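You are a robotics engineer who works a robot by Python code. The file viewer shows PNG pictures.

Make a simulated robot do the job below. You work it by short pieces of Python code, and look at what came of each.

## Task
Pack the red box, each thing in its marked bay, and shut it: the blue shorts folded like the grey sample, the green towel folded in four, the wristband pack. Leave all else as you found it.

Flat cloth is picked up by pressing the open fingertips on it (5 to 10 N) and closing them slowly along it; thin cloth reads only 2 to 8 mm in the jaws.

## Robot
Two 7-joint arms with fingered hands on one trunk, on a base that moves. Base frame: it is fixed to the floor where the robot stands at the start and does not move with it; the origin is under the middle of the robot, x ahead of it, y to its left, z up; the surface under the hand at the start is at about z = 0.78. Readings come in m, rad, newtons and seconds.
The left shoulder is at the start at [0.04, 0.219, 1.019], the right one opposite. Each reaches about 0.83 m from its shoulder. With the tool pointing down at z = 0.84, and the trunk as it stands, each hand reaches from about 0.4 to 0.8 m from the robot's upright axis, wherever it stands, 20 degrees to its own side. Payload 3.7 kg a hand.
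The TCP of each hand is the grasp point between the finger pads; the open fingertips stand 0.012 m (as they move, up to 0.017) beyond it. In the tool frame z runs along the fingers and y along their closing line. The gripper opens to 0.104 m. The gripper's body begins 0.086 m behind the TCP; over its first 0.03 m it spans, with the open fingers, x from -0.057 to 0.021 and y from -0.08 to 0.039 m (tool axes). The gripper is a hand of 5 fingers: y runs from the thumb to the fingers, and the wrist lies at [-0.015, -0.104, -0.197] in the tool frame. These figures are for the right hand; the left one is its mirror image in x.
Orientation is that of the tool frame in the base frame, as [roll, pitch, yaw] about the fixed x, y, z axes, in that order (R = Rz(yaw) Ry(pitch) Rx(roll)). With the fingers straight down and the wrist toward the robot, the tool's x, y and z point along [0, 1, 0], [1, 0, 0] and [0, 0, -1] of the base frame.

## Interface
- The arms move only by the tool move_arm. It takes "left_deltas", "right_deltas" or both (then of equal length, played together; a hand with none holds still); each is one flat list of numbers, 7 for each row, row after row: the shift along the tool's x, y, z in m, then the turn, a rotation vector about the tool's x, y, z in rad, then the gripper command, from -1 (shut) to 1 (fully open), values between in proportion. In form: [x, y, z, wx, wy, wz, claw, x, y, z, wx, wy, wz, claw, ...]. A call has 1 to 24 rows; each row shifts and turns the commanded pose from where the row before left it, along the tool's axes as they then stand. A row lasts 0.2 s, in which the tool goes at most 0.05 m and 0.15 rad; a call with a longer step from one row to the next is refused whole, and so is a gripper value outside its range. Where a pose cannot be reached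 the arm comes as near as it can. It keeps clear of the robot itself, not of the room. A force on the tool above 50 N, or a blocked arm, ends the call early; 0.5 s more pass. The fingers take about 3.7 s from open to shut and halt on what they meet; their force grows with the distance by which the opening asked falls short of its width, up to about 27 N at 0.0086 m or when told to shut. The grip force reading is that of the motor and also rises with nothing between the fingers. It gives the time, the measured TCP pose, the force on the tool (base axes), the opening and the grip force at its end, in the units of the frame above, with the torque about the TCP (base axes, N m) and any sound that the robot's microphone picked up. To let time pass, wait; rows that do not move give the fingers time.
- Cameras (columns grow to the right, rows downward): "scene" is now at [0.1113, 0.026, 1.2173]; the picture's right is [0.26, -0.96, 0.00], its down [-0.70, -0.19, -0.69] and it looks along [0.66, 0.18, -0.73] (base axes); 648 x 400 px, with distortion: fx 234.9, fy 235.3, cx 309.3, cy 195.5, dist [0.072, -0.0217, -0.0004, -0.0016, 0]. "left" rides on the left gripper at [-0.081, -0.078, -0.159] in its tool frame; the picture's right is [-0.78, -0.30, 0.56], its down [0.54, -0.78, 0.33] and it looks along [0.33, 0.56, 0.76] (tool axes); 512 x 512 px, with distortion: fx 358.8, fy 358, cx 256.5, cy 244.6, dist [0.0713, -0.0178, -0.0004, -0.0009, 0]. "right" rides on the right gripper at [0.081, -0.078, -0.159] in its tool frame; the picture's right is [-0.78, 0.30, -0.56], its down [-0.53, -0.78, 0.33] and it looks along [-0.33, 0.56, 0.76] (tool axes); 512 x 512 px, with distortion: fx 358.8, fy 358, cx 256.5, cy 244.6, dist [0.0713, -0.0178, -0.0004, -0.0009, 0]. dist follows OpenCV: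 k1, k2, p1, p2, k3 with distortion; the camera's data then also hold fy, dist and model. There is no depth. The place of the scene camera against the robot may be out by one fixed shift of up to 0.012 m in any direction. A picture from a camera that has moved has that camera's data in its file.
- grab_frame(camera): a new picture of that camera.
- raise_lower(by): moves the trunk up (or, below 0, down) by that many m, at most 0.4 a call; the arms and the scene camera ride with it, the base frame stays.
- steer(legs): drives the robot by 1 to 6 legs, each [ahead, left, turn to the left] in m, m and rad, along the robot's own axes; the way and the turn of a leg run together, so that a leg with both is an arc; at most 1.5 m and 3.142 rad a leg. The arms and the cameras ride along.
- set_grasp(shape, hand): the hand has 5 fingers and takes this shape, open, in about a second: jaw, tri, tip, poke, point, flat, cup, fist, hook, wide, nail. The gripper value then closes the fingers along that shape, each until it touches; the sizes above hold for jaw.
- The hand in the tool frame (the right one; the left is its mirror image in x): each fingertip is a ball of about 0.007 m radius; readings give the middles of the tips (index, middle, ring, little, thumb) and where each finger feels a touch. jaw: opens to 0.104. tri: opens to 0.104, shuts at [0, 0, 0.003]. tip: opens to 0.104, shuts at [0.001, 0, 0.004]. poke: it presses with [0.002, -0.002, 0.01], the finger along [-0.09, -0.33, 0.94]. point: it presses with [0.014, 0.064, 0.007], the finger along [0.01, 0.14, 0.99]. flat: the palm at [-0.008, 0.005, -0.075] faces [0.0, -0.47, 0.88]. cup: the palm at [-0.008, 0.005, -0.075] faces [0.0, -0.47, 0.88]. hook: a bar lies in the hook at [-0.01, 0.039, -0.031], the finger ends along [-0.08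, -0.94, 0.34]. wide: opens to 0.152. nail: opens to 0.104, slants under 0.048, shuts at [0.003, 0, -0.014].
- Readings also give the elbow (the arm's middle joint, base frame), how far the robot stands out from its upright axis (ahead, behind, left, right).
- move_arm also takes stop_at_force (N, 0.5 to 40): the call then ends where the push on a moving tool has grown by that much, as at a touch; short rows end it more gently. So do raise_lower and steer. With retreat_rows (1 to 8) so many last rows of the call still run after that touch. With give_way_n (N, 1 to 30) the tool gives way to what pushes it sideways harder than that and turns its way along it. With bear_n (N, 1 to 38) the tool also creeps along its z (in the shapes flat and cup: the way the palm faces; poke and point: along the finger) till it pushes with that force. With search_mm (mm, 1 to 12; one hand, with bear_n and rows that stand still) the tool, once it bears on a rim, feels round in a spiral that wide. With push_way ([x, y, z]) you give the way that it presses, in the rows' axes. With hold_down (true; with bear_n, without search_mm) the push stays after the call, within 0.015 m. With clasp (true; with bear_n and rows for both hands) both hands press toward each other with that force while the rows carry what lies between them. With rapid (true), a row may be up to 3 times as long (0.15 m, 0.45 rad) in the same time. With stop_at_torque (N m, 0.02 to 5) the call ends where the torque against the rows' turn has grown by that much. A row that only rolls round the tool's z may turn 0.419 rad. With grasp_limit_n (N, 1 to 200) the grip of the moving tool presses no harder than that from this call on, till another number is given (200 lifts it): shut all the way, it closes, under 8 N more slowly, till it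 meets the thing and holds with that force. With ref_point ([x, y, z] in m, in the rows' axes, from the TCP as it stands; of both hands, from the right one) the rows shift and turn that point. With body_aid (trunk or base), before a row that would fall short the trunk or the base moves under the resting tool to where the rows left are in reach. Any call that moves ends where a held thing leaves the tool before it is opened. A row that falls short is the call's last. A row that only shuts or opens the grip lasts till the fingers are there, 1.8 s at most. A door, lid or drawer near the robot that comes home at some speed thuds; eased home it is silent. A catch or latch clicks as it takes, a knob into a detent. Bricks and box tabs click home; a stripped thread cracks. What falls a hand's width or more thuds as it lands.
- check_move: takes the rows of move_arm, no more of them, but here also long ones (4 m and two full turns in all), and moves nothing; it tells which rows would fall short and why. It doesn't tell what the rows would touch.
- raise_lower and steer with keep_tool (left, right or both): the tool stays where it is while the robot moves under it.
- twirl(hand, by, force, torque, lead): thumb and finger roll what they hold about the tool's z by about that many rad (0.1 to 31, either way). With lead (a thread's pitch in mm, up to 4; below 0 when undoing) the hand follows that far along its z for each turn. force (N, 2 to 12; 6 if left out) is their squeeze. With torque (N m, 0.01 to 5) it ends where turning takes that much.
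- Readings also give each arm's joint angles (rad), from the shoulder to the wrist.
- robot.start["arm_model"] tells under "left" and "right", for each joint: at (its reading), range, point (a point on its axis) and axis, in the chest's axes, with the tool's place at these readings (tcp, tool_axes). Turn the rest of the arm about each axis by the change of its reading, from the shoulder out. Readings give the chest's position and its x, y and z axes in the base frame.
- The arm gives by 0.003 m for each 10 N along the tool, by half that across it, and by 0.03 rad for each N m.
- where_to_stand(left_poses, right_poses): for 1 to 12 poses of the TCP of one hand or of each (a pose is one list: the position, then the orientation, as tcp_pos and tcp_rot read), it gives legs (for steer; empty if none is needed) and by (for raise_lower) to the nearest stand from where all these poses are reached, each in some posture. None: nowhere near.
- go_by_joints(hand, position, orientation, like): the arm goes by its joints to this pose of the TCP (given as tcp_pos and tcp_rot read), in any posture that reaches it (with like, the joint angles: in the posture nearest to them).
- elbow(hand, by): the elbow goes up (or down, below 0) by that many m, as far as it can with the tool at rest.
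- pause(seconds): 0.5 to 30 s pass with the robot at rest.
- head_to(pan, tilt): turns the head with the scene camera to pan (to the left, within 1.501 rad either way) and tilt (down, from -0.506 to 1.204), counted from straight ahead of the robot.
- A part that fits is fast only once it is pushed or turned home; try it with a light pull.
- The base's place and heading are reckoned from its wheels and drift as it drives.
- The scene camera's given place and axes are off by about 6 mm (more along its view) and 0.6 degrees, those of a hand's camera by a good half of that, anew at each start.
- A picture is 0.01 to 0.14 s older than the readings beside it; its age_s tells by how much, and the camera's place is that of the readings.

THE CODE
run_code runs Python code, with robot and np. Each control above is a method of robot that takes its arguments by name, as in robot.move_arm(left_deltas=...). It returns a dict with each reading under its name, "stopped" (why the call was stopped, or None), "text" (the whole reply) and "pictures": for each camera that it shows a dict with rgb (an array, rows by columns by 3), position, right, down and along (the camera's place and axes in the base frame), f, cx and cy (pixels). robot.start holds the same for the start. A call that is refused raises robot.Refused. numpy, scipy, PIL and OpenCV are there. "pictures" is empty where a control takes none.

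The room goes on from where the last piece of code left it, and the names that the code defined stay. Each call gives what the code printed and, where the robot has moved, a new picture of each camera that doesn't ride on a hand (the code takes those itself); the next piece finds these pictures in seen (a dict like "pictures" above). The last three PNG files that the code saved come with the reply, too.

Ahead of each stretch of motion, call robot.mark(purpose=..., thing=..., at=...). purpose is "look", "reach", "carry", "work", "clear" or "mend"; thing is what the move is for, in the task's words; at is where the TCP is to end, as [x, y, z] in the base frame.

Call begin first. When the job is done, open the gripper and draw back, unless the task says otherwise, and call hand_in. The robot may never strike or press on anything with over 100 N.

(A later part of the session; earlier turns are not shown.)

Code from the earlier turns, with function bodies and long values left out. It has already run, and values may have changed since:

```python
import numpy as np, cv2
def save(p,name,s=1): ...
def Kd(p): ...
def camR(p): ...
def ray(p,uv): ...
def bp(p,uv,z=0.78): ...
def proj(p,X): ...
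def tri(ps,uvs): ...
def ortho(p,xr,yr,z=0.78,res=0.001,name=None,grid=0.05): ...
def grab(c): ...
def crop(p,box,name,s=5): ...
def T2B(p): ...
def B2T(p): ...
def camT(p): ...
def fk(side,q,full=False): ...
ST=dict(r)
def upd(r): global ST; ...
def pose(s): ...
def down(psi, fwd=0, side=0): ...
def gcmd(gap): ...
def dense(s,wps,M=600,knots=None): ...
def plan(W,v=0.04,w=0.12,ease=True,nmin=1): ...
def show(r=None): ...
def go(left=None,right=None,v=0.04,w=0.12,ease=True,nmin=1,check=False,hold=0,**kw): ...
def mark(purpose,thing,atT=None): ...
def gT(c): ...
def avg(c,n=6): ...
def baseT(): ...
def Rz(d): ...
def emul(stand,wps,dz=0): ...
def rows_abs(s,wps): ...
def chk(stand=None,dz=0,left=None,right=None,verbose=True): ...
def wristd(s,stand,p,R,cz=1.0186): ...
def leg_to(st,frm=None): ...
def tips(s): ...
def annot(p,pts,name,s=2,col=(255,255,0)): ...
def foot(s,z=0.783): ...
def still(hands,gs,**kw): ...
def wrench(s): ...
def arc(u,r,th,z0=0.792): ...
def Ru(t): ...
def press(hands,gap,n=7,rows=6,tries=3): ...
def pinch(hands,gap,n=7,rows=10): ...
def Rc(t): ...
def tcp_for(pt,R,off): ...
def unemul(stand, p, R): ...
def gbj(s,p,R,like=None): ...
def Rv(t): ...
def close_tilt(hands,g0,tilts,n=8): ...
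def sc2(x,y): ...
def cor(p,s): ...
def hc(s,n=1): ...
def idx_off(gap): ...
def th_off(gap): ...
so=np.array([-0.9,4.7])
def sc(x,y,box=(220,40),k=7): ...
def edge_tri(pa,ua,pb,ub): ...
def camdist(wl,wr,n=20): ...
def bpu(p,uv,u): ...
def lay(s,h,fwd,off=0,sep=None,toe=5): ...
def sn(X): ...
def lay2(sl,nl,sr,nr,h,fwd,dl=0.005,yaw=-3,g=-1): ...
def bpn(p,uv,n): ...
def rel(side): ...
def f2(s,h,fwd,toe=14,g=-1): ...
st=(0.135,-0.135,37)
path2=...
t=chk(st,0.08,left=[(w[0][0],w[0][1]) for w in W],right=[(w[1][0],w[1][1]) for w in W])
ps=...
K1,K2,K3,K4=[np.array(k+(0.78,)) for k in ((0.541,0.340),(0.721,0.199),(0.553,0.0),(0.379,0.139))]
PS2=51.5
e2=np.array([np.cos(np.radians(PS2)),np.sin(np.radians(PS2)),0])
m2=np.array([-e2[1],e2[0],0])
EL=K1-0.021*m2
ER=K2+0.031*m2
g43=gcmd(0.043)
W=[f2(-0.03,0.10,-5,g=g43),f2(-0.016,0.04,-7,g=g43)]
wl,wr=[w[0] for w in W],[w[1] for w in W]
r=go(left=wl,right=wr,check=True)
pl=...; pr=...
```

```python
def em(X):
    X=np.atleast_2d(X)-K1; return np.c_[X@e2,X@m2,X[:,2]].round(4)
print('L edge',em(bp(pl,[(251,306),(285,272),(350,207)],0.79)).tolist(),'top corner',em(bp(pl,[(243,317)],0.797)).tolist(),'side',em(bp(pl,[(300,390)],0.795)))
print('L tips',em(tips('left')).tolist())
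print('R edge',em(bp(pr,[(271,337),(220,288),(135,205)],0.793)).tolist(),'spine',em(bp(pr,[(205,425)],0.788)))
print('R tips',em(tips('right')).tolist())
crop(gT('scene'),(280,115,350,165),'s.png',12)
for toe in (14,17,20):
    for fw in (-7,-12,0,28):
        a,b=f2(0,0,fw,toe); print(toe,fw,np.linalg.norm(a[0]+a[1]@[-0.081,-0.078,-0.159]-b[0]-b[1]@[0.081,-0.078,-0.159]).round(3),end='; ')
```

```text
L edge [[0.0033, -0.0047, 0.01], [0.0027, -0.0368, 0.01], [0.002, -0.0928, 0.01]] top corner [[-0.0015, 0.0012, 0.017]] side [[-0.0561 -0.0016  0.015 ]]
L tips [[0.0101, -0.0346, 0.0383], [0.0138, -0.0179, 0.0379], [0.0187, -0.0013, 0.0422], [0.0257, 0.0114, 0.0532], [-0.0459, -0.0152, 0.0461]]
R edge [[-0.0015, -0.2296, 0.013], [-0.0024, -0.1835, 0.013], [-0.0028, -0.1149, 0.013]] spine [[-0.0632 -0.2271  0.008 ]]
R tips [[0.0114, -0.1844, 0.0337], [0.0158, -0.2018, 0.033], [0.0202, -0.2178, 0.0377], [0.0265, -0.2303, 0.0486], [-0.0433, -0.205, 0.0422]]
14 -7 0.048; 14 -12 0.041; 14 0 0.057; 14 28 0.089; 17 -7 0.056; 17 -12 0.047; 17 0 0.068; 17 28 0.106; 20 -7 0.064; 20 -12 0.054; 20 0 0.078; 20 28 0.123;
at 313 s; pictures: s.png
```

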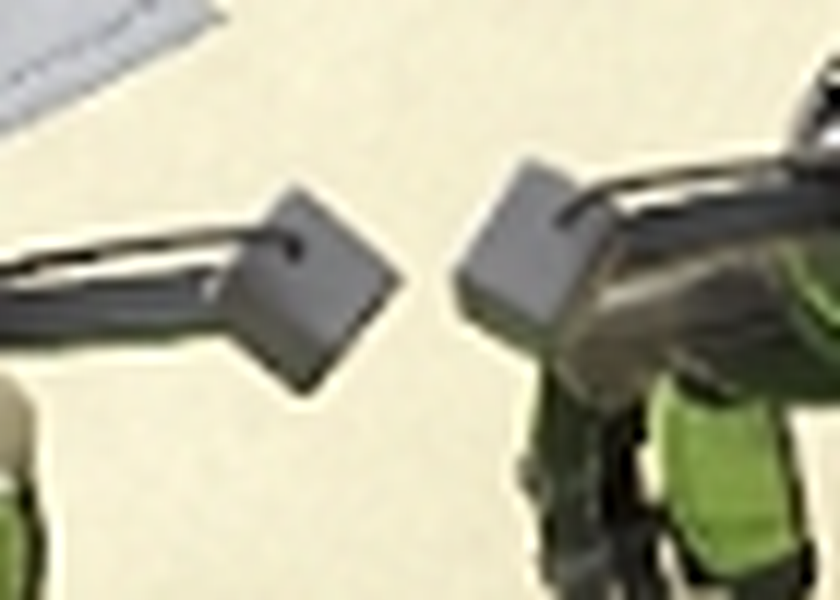

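```python
def f2(s,h,fwd,toe=14,g=-1,side=3,dl=(0,0),dr=(0,0)):
    return (EL+e2*(s+dl[0])+m2*dl[1]+[0,0,h+0.005],down(PS2-toe,fwd,-side),g),(ER+e2*(s+dr[0])+m2*dr[1]+[0,0,h],down(PS2+toe,fwd,side),g)
a,b=f2(-0.0165,0.019,-7,g=g43,dl=(0.0045,0))
print(camdist([a],[b]).min(1))
mark('reach','green towel',b[0])
go(left=[a],right=[b],v=0.012)
r=press(['left','right'],0.043,7,rows=6); show(); print(wrench('left'),wrench('right'))
print([l for l in ST['text'].split('\n') if 'touch' in l])
print('L tips',em(tips('left')).tolist()); print('R tips',em(tips('right')).tolist())
pr=hc('right',2); pl=hc('left',2)
crop(pr,(130,200,370,440),'r.png',4); crop(pl,(150,190,390,430),'l.png',4)
```

```text
[0.047 0.176]
left T [0.5503 0.3176 0.7996] psi 37.4 z [-0.06 -0.11 -0.99] F [0.1 0.8 7.2] gap 0.0441 gf 0.1 q [ 1.38  0.47 -1.56  1.42  0.98 -1.14  1.07] el [0.18 0.35 1.04]
right T [0.6859 0.2055 0.7931] psi 65.9 z [-0.09 -0.08 -0.99] F [0.9 0.6 8.2] gap 0.0437 gf 0.1 q [ 1.33  0.39 -1.44  1.12  1.25 -0.98  0.31] el [ 0.61 -0.16  1.02]
base T [ 0.144 -0.127] h 38.8 chest z 1.0939 t 315.7 stopped None
(array([ 0.23, -0.25, -7.24]), array([-0.198,  0.059, -0.007])) (array([-0.1 , -0.01, -8.27]), array([-0.129, -0.125,  0.018]))
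['left_touch: [[-0.0049, 0.0292, 0.0125], [0.0152, 0.0259, 0.0116], -, -, -]', 'right_touch: [-, [-0.0147, 0.0262, 0.0109], -, -, -]']
L tips [[0.0151, -0.0341, 0.0128], [0.0173, -0.0166, 0.0125], [0.0235, -0.0006, 0.015], [0.0304, 0.0126, 0.0253], [-0.041, -0.0137, 0.0206]]
R tips [[0.0107, -0.1834, 0.0063], [0.0144, -0.201, 0.0063], [0.0196, -0.217, 0.0086], [0.026, -0.23, 0.0188], [-0.044, -0.2046, 0.0141]]
at 316 s; pictures: scene, r.png, l.png
```

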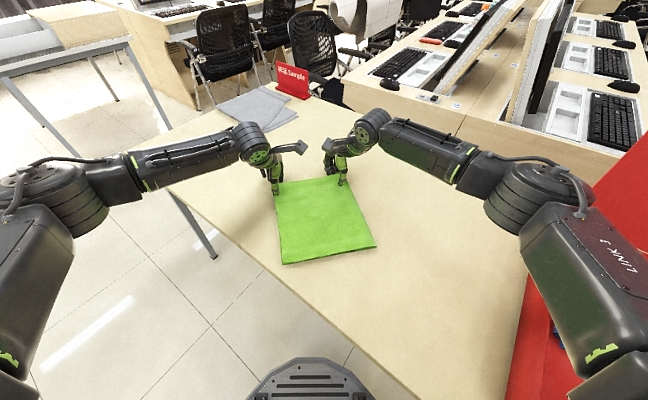

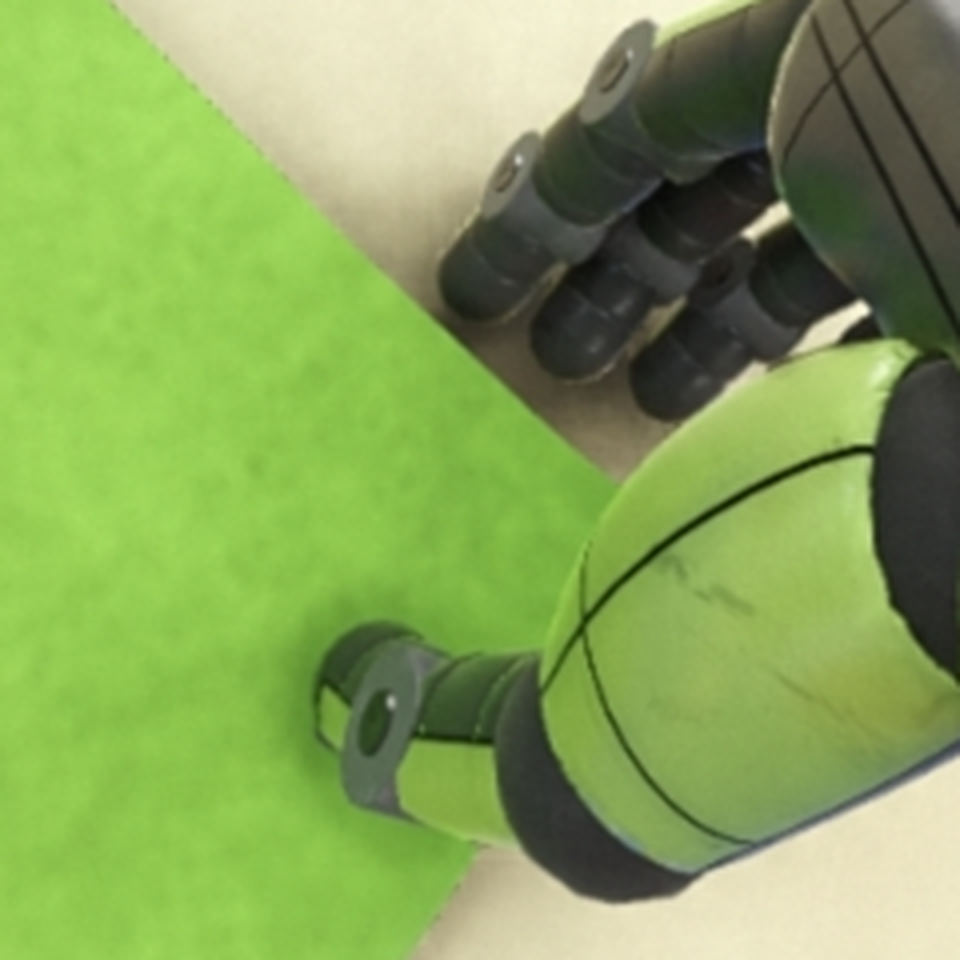

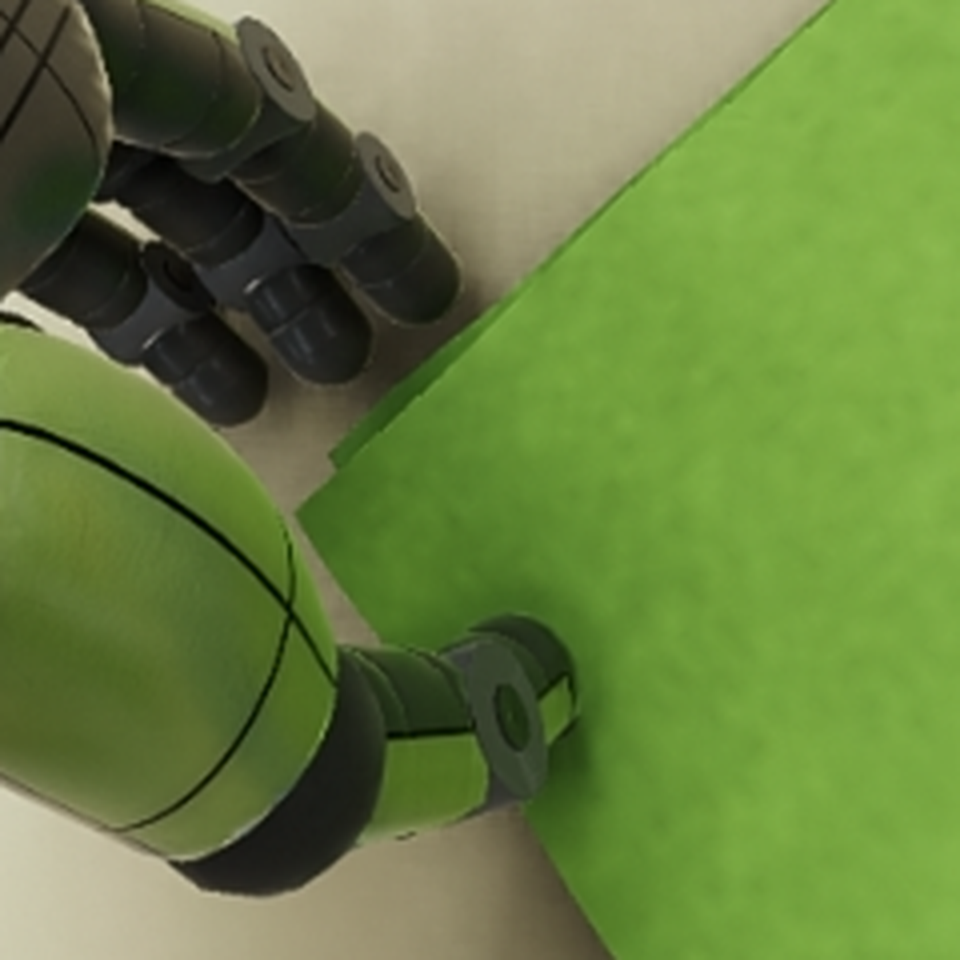

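```python
mark('work','green towel',pose('right')[0])
r=close_tilt(['left','right'],0.043,[0,0,0,0,0.3,0.5,0.7,0.7,0.5,0,0],7); show(); print(wrench('left'),wrench('right'))
print([l for l in ST['text'].split('\n') if 'touch' in l])
print('L tips',em(tips('left')).tolist()); print('R tips',em(tips('right')).tolist())
pr=hc('right',2); pl=hc('left',2)
crop(pr,(130,200,370,440),'r.png',4); crop(pl,(150,190,390,430),'l.png',4); crop(avg('scene',3),(255,140,395,280),'s.png',7)
```

```text
left T [0.5509 0.3172 0.7979] psi 37.1 z [-0.09 -0.14 -0.99] F [-0.7  0.6  6.9] gap 0.0092 gf 27.4 q [ 1.38  0.45 -1.55  1.37  1.04 -1.15  1.02] el [0.19 0.34 1.04]
right T [0.6861 0.205  0.792 ] psi 66.1 z [-0.12 -0.13 -0.98] F [-0.7  1.   7.3] gap 0.0082 gf 27.4 q [ 1.34  0.35 -1.44  1.05  1.29 -1.03  0.26] el [ 0.6  -0.15  1.03]
base T [ 0.144 -0.127] h 38.8 chest z 1.0939 t 319.8 stopped None
(array([ 0.49, -1.31, -6.82]), array([-0.127, -0.029, -0.019])) (array([ 1.46, -0.59, -7.23]), array([-0.037,  0.069, -0.004]))
['left_touch: [[-0.0021, 0.0142, 0.0116], -, -, -, -]', 'right_touch: [[0.0032, 0.0146, 0.0116], -, -, -, -]']
L tips [[-0.0009, -0.0305, 0.0125], [0.0012, -0.0145, 0.0121], [0.0019, 0.0034, 0.015], [0.0095, 0.0181, 0.0265], [-0.0163, -0.0215, 0.0181]]
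R tips [[-0.0062, -0.1871, 0.0062], [-0.002, -0.205, 0.0064], [-0.0015, -0.2228, 0.0085], [0.0049, -0.2372, 0.0199], [-0.02, -0.1958, 0.0122]]
at 320 s; pictures: scene, r.png, l.png, s.png
```

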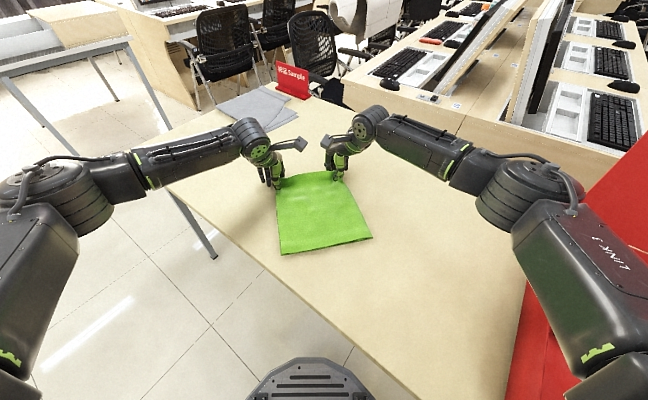

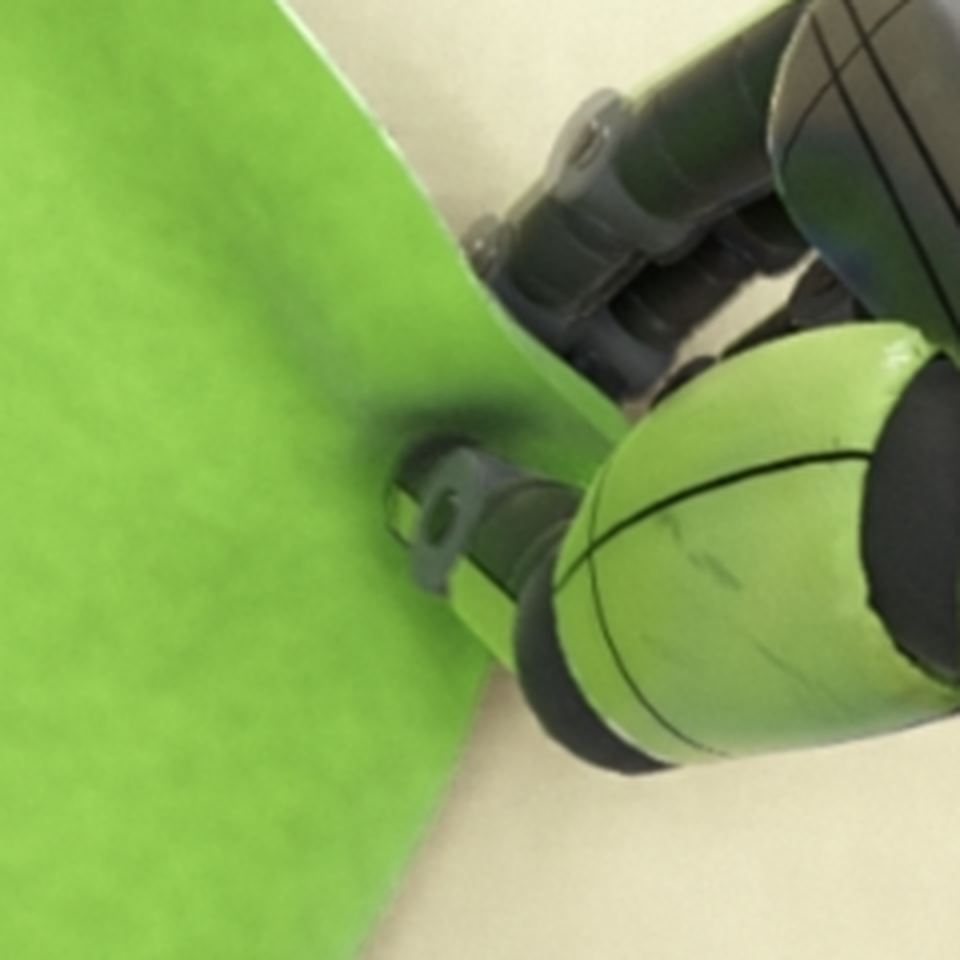

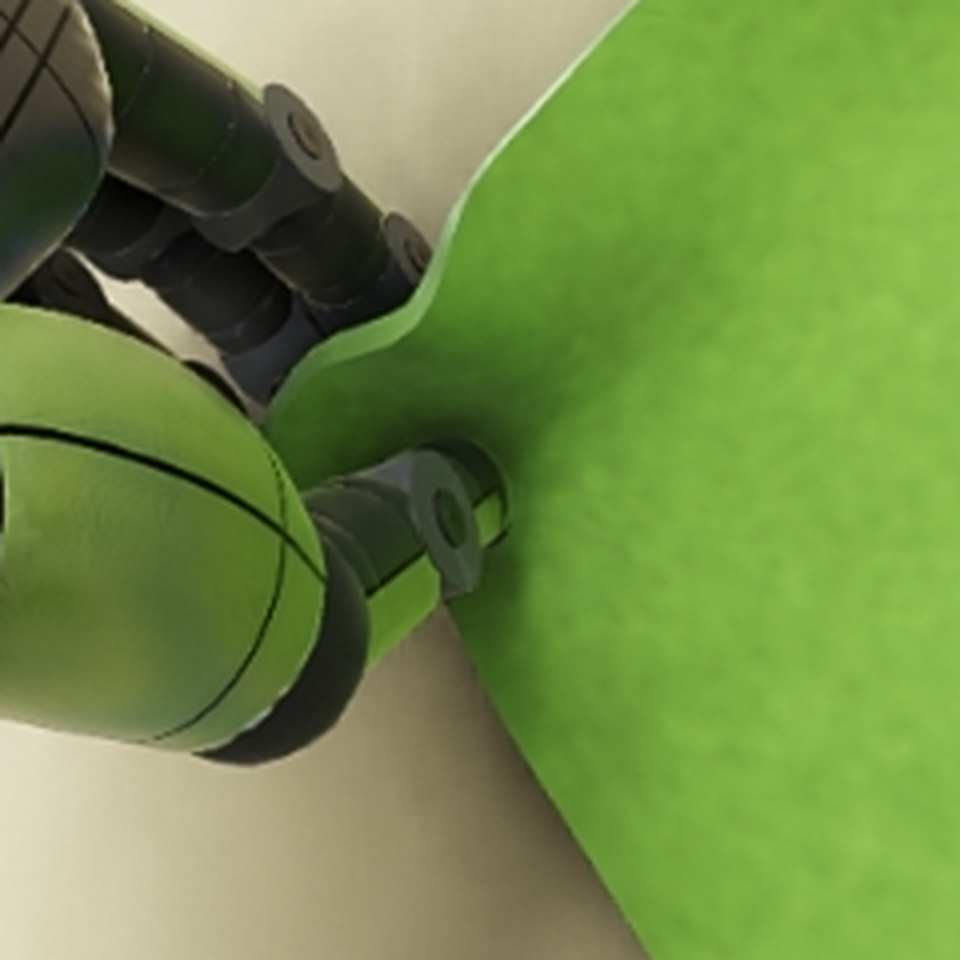

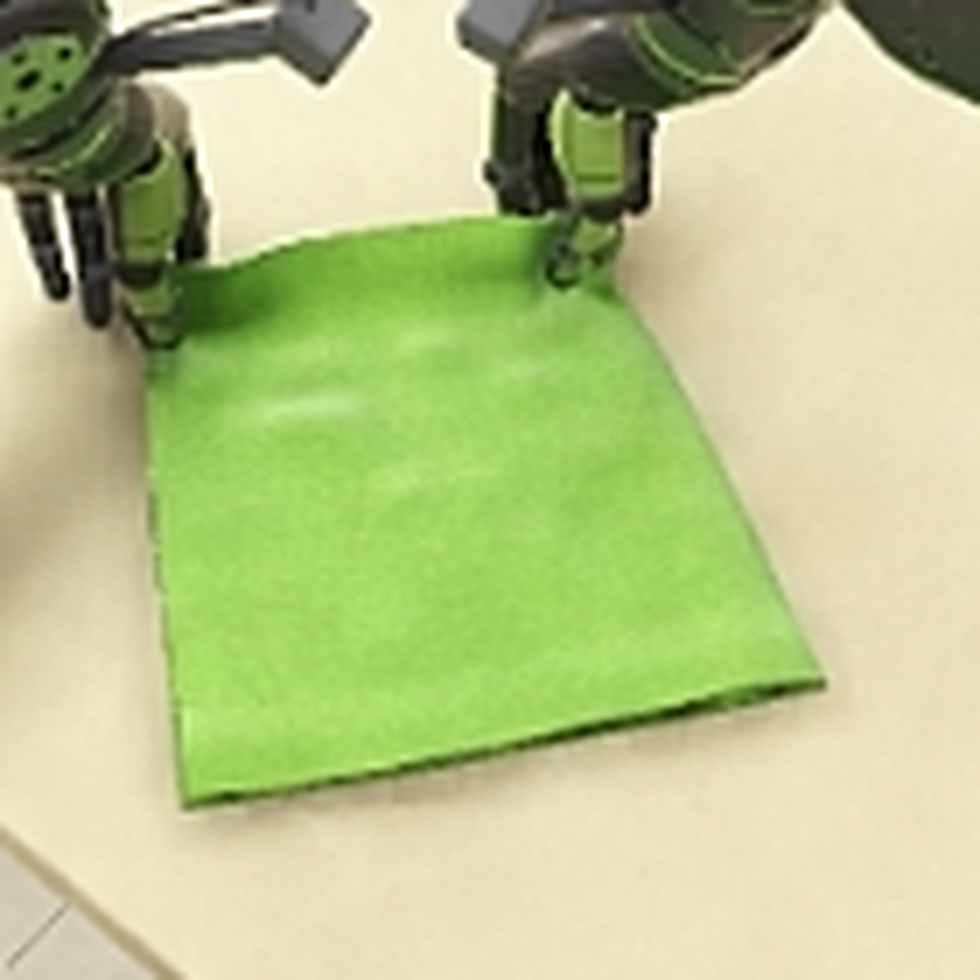

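```python
ps=avg('scene',3)
print('near',em(bp(ps,np.array([(281.3,254.7),(372.6,237.3)]),0.79)).tolist(),'before',em(bp(S_:=ps,np.array([(283,265),(377,247)]),0.79)).tolist())
pl0,_=pose('left'); pr0,_=pose('right')
def f3(s,h,fwd,toe=14,g=-1,side=3,dl=(0,0),dr=(0,0)):
    return (np.r_[pl0[:2],0.786]+e2*(s+dl[0])+m2*dl[1]+[0,0,h],down(PS2-toe,fwd,-side),g),(np.r_[pr0[:2],0.78]+e2*(s+dr[0])+m2*dr[1]+[0,0,h],down(PS2+toe,fwd,side),g)
W=[f3(-0.012,0.045,-8),f3(-0.05,0.085,-3,13),f3(-0.10,0.098,6,12)]
wl,wr=[w[0] for w in W],[w[1] for w in W]
print(camdist(wl,wr).min(1))
mark('work','green towel',wr[-1][0])
go(left=wl,right=wr,v=0.022,w=0.07); show()
pr=hc('right',2); pl=hc('left',2)
save(pr,'r.png',2); save(pl,'l.png',2); crop(avg('scene',3),(245,140,395,280),'s.png',7)
```

```text
near [[-0.2358, 0.0022, 0.01], [-0.238, -0.2213, 0.01]] before [[-0.2613, 0.0019, 0.01], [-0.2647, -0.2211, 0.01]]
[0.062 0.176]
left T [0.4883 0.2379 0.8807] psi 39.8 z [ 0.1   0.02 -0.99] F [ 0.2 -0.1 -0.7] gap 0.0034 gf 27.0 q [ 1.48  0.59 -1.55  2.04  0.75 -1.46  1.51] el [0.15 0.37 1.07]
right T [0.6225 0.1254 0.8731] psi 63.1 z [ 0.    0.11 -0.99] F [-0.2  0.6 -0.2] gap 0.0048 gf 27.4 q [ 1.35  0.78 -1.4   1.9   0.95 -1.04  0.81] el [ 0.63 -0.29  1.04]
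base T [ 0.144 -0.127] h 38.8 chest z 1.0929 t 322.9 stopped None
at 324 s; pictures: scene, r.png, l.png, s.png
```

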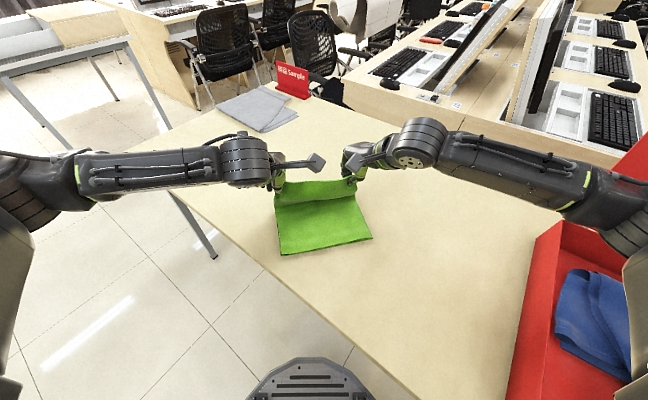

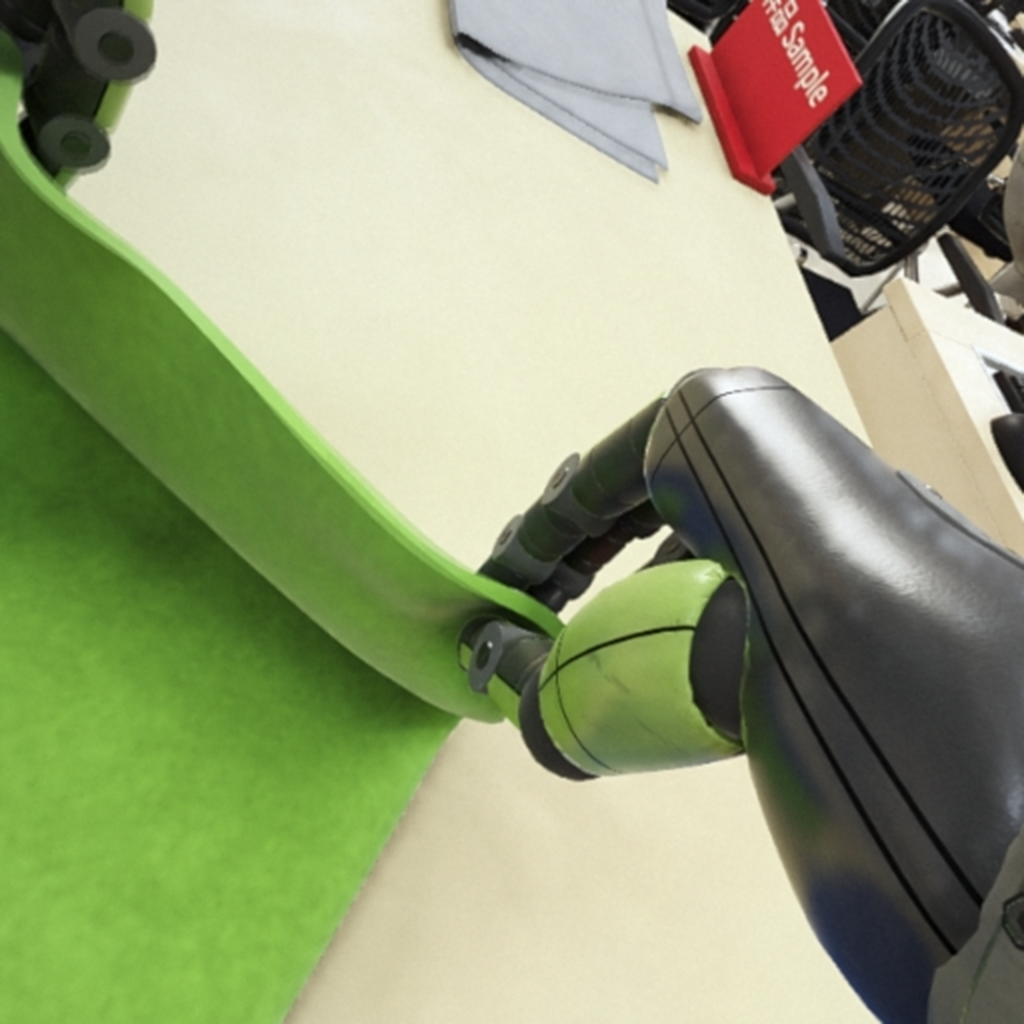

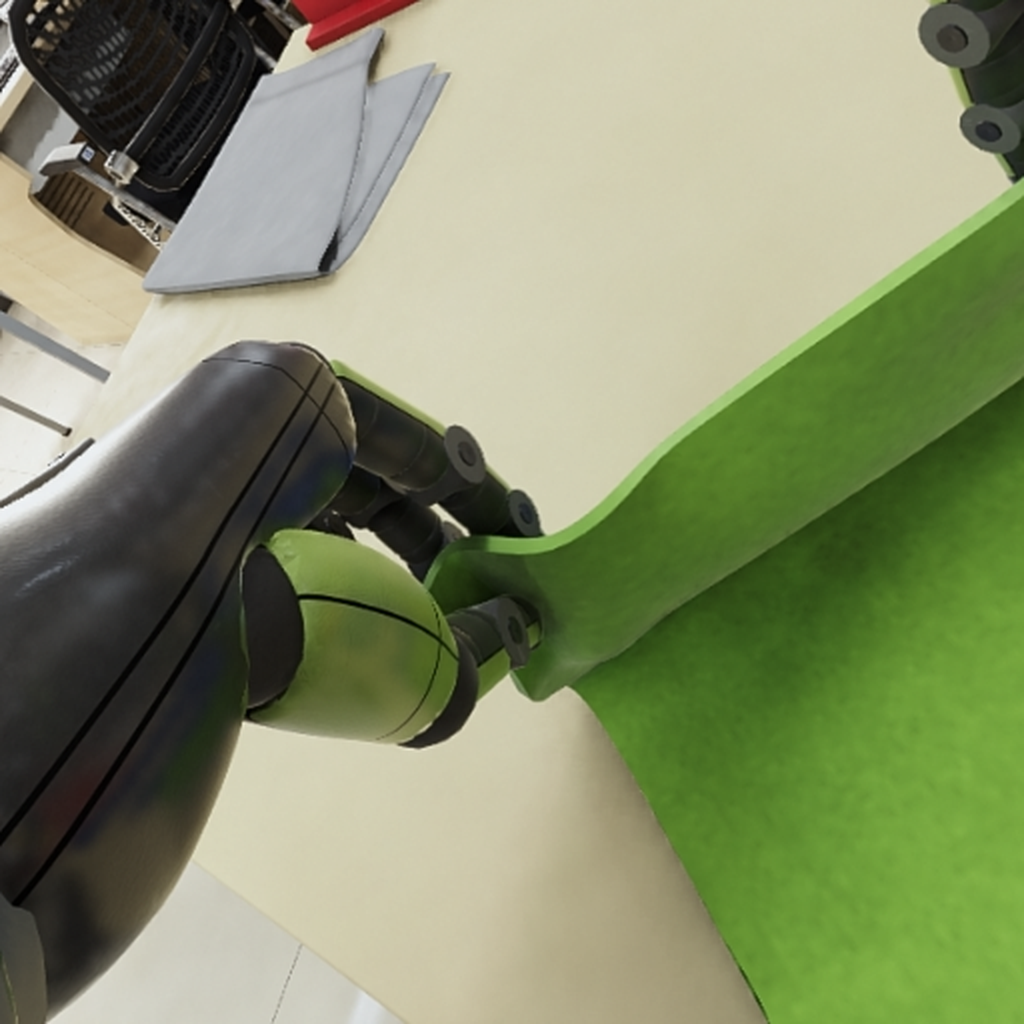

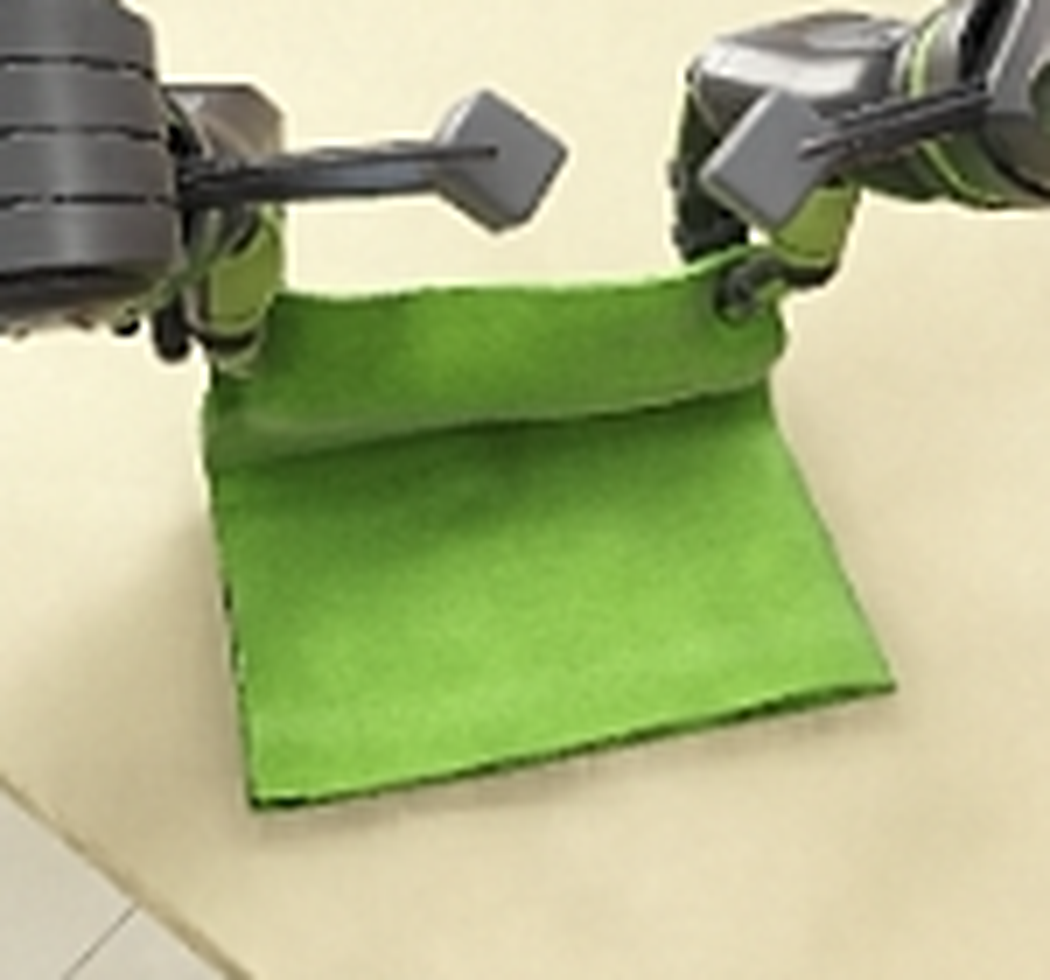

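```python
print('L sight',em(bp(pl,[(275,268),(320,230),(400,172),(500,95)],0.79)).tolist())
print('R sight',em(bp(pr,[(240,287),(180,245),(100,150),(40,100)],0.79)).tolist())
ps=avg('scene',6)
print('S sight',em(bp(ps,[(290,182),(310,181),(335,180)],0.79)).tolist())
print(em([pose('left')[0],pose('right')[0]]))
print(tri([pl,pr],[(330,222),(70,130)]))
crop(ps,(265,170,305,215),'s.png',20)
pl=hc('left',4); crop(pl,(200,250,330,380),'l.png',7)
pr=hc('right',4); crop(pr,(180,260,310,390),'r.png',7)
```

```text
L sight [[-0.0311, -0.0222, 0.01], [-0.0322, -0.0725, 0.01], [-0.0408, -0.1478, 0.01], [-0.0468, -0.2299, 0.01]]
R sight [[-0.0451, -0.2073, 0.01], [-0.0517, -0.147, 0.01], [-0.0309, -0.0525, 0.01], [-0.0315, 0.0003, 0.01]]
S sight [[-0.0088, -0.056, 0.01], [-0.0175, -0.1148, 0.01], [-0.0297, -0.1888, 0.01]]
[[-0.1127 -0.0223  0.1007]
 [-0.1172 -0.1974  0.0931]]
(array([0.53114807, 0.19991707, 0.89522634]), [0.0008512425008135139, 0.0008512425008135937])
at 324 s; pictures: s.png, l.png, r.png
```

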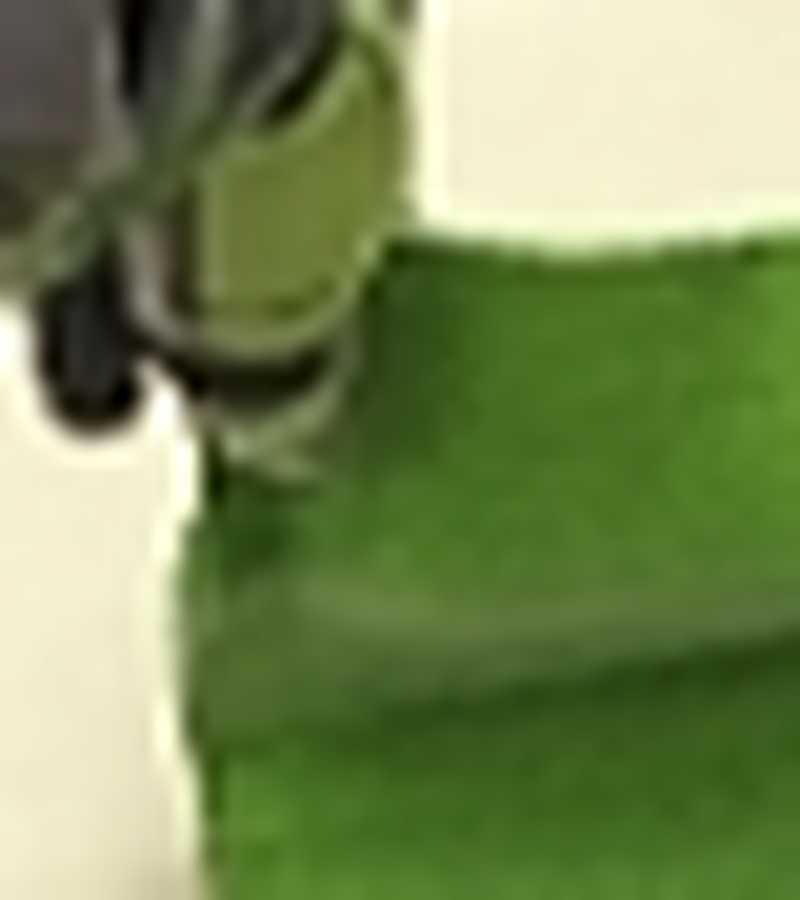

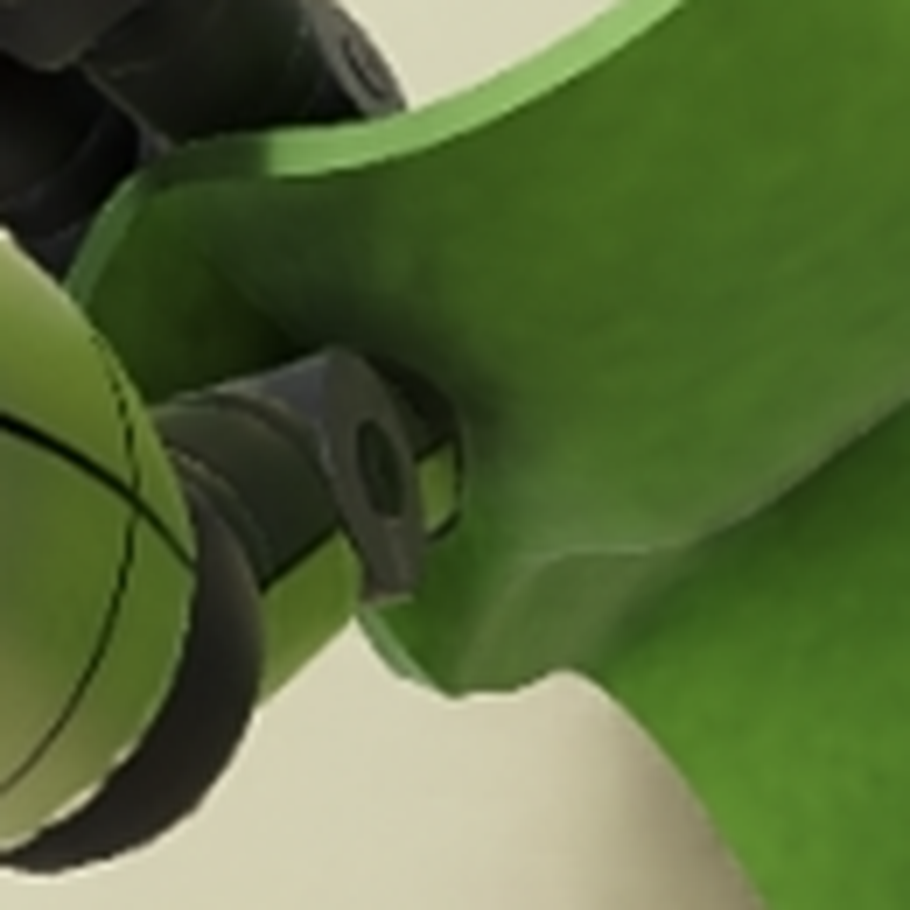

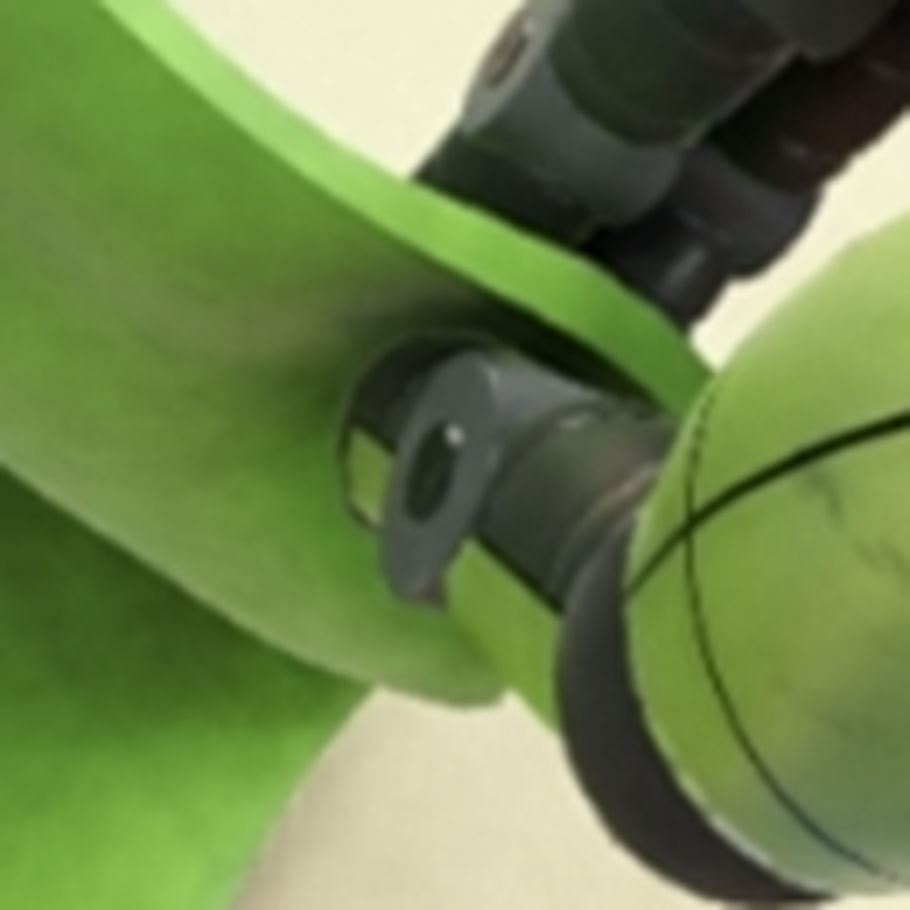

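```python
W=[f3(-0.145,0.075,17,11,side=1),f3(-0.177,0.040,27,10,side=0)]
wl,wr=[w[0] for w in W],[w[1] for w in W]
print(camdist(wl,wr).min(1))
r=go(left=wl,right=wr,check=True)
if 'every row is in reach' in r['text']:
    mark('work','green towel',wr[-1][0])
    go(left=wl,right=wr,v=0.018,w=0.07); show()
    pr=hc('right',2); pl=hc('left',2)
    save(pr,'r.png',2); save(pl,'l.png',2); crop(avg('scene',3),(245,160,395,300),'s.png',7)
```

```text
[0.066 0.175]
5 rows; every row is in reach
left fingertips at the last pose, as now bent (base frame): [[0.4, 0.28, 0.826], [0.385, 0.289, 0.826], [0.369, 0.29, 0.826], [0.356, 0.296, 0.838], [0.386, 0.273, 0.824]]
right fingertips at the last pose, as now bent (base frame): [[0.549, 0.206, 0.821], [0.56, 0.201, 0.821], [0.576, 0.189, 0.822], [0.589, 0.181, 0.833], [0.546, 0.19, 0.817]]
left T [0.4409 0.1779 0.8252] psi 41.5 z [ 0.35  0.3  -0.89] F [ 2.4 -2.2 -0.6] gap 0.0017 gf 26.9 q [ 1.29  0.43 -1.9   2.29  0.04 -1.86  1.9 ] el [0.19 0.34 1.01]
right T [0.5756 0.0677 0.8206] psi 61.7 z [ 0.21  0.4  -0.89] F [-2.5  1.9  0. ] gap 0.0044 gf 27.3 q [ 0.9   1.01 -1.41  2.28 -0.01 -0.91  1.3 ] el [ 0.59 -0.38  0.98]
base T [ 0.144 -0.127] h 38.8 chest z 1.0948 t 325.9 stopped None
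at 326 s; pictures: scene, r.png, l.png, s.png
```

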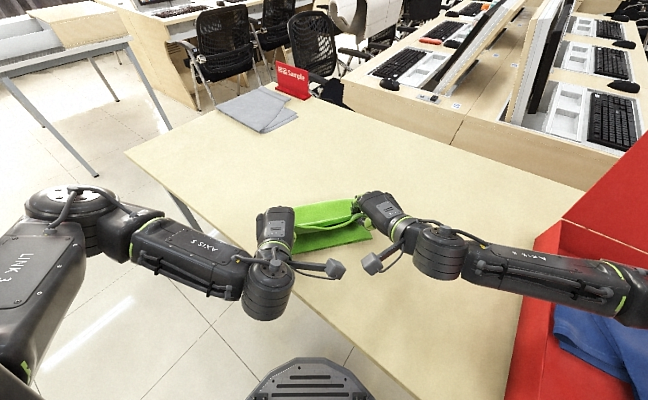

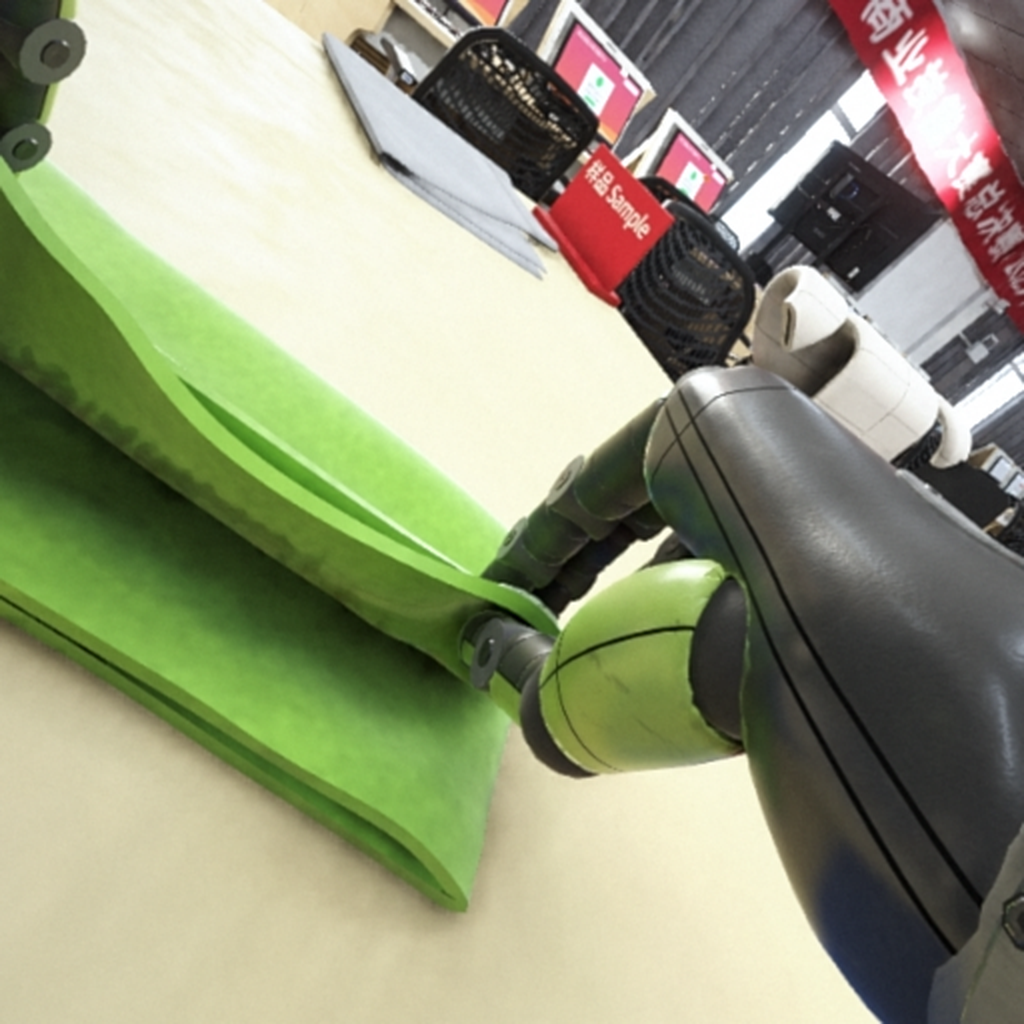

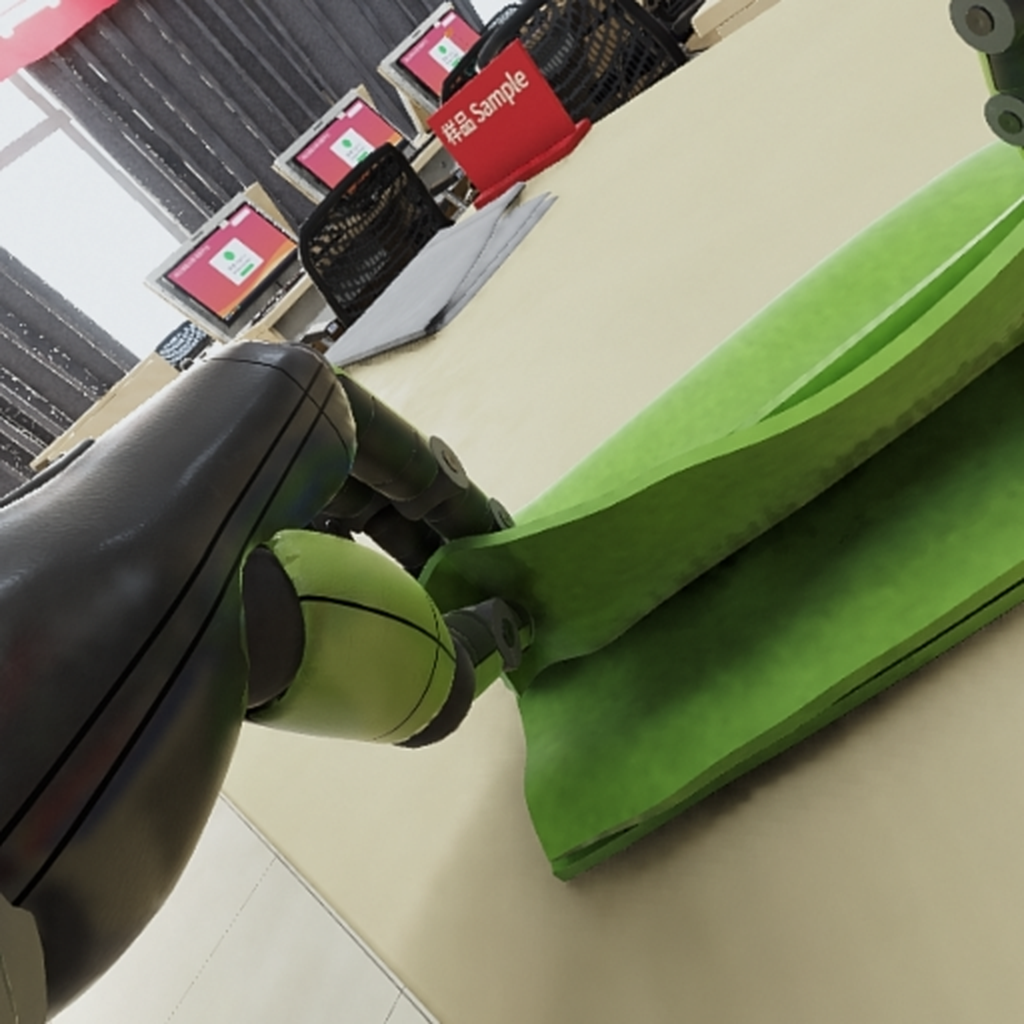

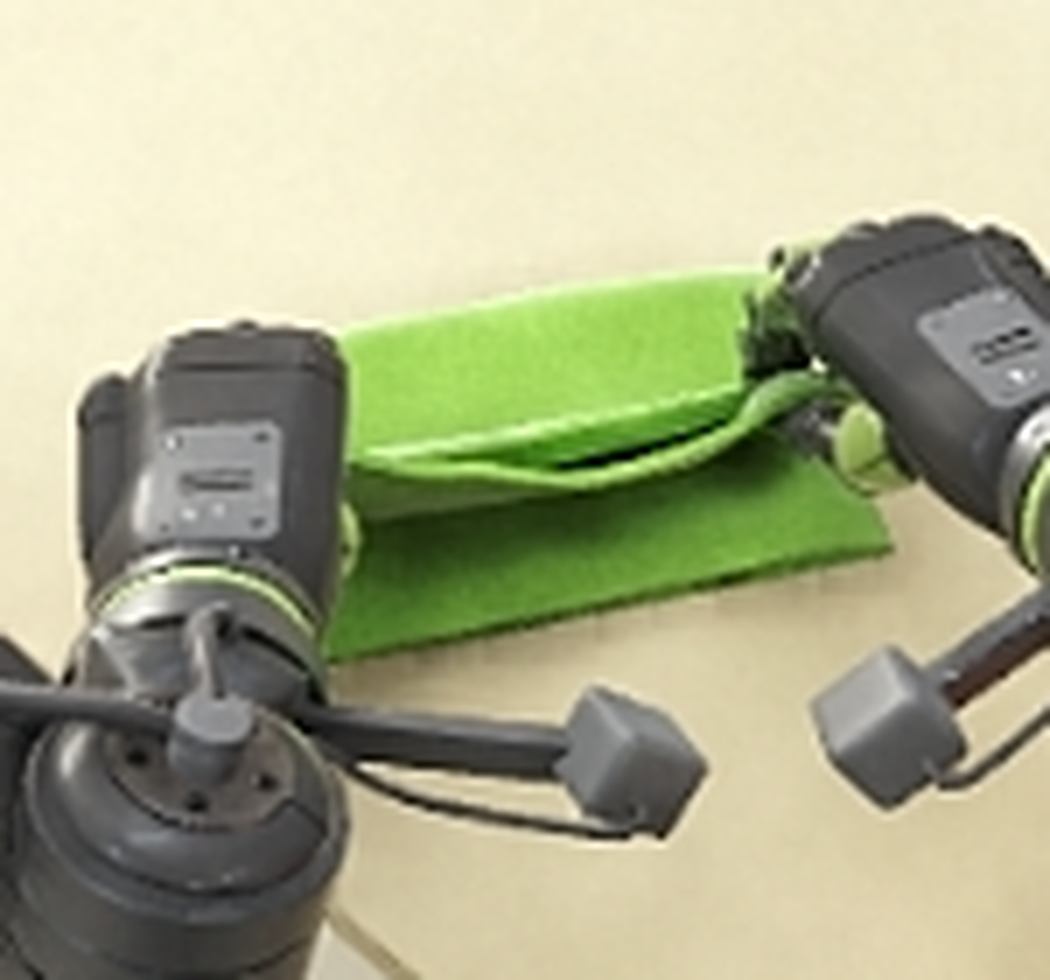

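```python
print('L near',em(bp(pl,[(282,439),(400,377),(505,312)],0.786)).tolist())
print('R near',em(bp(pr,[(233,455),(120,385),(10,317)],0.780)).tolist())
print('TCP',em([pose('left')[0],pose('right')[0]]).tolist())
print('thumbs',em([tips('left')[4],tips('right')[4]]).tolist())
ps=avg('scene',4)
print('scene near',em(bp(ps,[(245+330/7,160+660/7),(245+890/7,160+550/7)],0.785)).tolist())
print('scene fold',em(bp(ps,[(245+345/7,160+330/7),(245+560/7,160+285/7),(245+760/7,160+270/7)],0.805)).tolist())
def edge_tri2(pa,ua,pb,ub):
    ub=np.array(ub,float); t=np.linspace(0,len(ub)-1,300); U=np.c_[np.interp(t,range(len(ub)),ub[:,0]),np.interp(t,range(len(ub)),ub[:,1])]
    for u in ua:
        res=[tri([pa,pb],[u,x]) for x in U]; i=int(np.argmin([r[1][0] for r in res])); print(np.round(u,1),U[i].round(0),em(res[i][0]),round(res[i][1][0],4))
print('inner'); edge_tri2(ps,[np.array((245+x/7,160+y/7))-so for x,y in ((450,468),(560,485),(660,465))],pl,[(250,269),(300,252),(380,217),(430,190),(480,150),(511,120)])
print('outer'); edge_tri2(ps,[np.array((245+x/7,160+y/7))-so for x,y in ((560,425),(660,405))],pl,[(340,235),(380,207),(450,151),(511,102)])
```

```text
L near [[-0.2332, 0.0015, 0.006], [-0.2403, -0.0609, 0.006], [-0.2411, -0.1093, 0.006]]
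R near [[-0.2332, -0.2295, 0.0], [-0.2354, -0.1646, 0.0], [-0.2362, -0.1106, 0.0]]
TCP [[-0.1892, -0.0226, 0.0452], [-0.1915, -0.1966, 0.0406]]
thumbs [[-0.1901, -0.0176, 0.0445], [-0.1938, -0.1972, 0.0391]]
scene near [[-0.2375, -0.0232, 0.005], [-0.2383, -0.222, 0.005]]
scene fold [[-0.1162, -0.0507, 0.025], [-0.1124, -0.1354, 0.025], [-0.1219, -0.2129, 0.025]]
inner
[310.2 222.2] [336. 236.] [[-0.1867 -0.0778  0.0469]] 0.0001
[325.9 224.6] [410. 201.] [[-0.2023 -0.1122  0.0481]] 0.0
[340.2 221.7] [482. 148.] [[-0.2009 -0.148   0.0467]] 0.0
outer
[325.9 216. ] [404. 188.] [[-0.1679 -0.1223  0.0332]] 0.0001
[340.2 213.2] [466. 138.] [[-0.168  -0.1596  0.0346]] 0.0
at 326 s; pictures: none, as the robot has not moved
```

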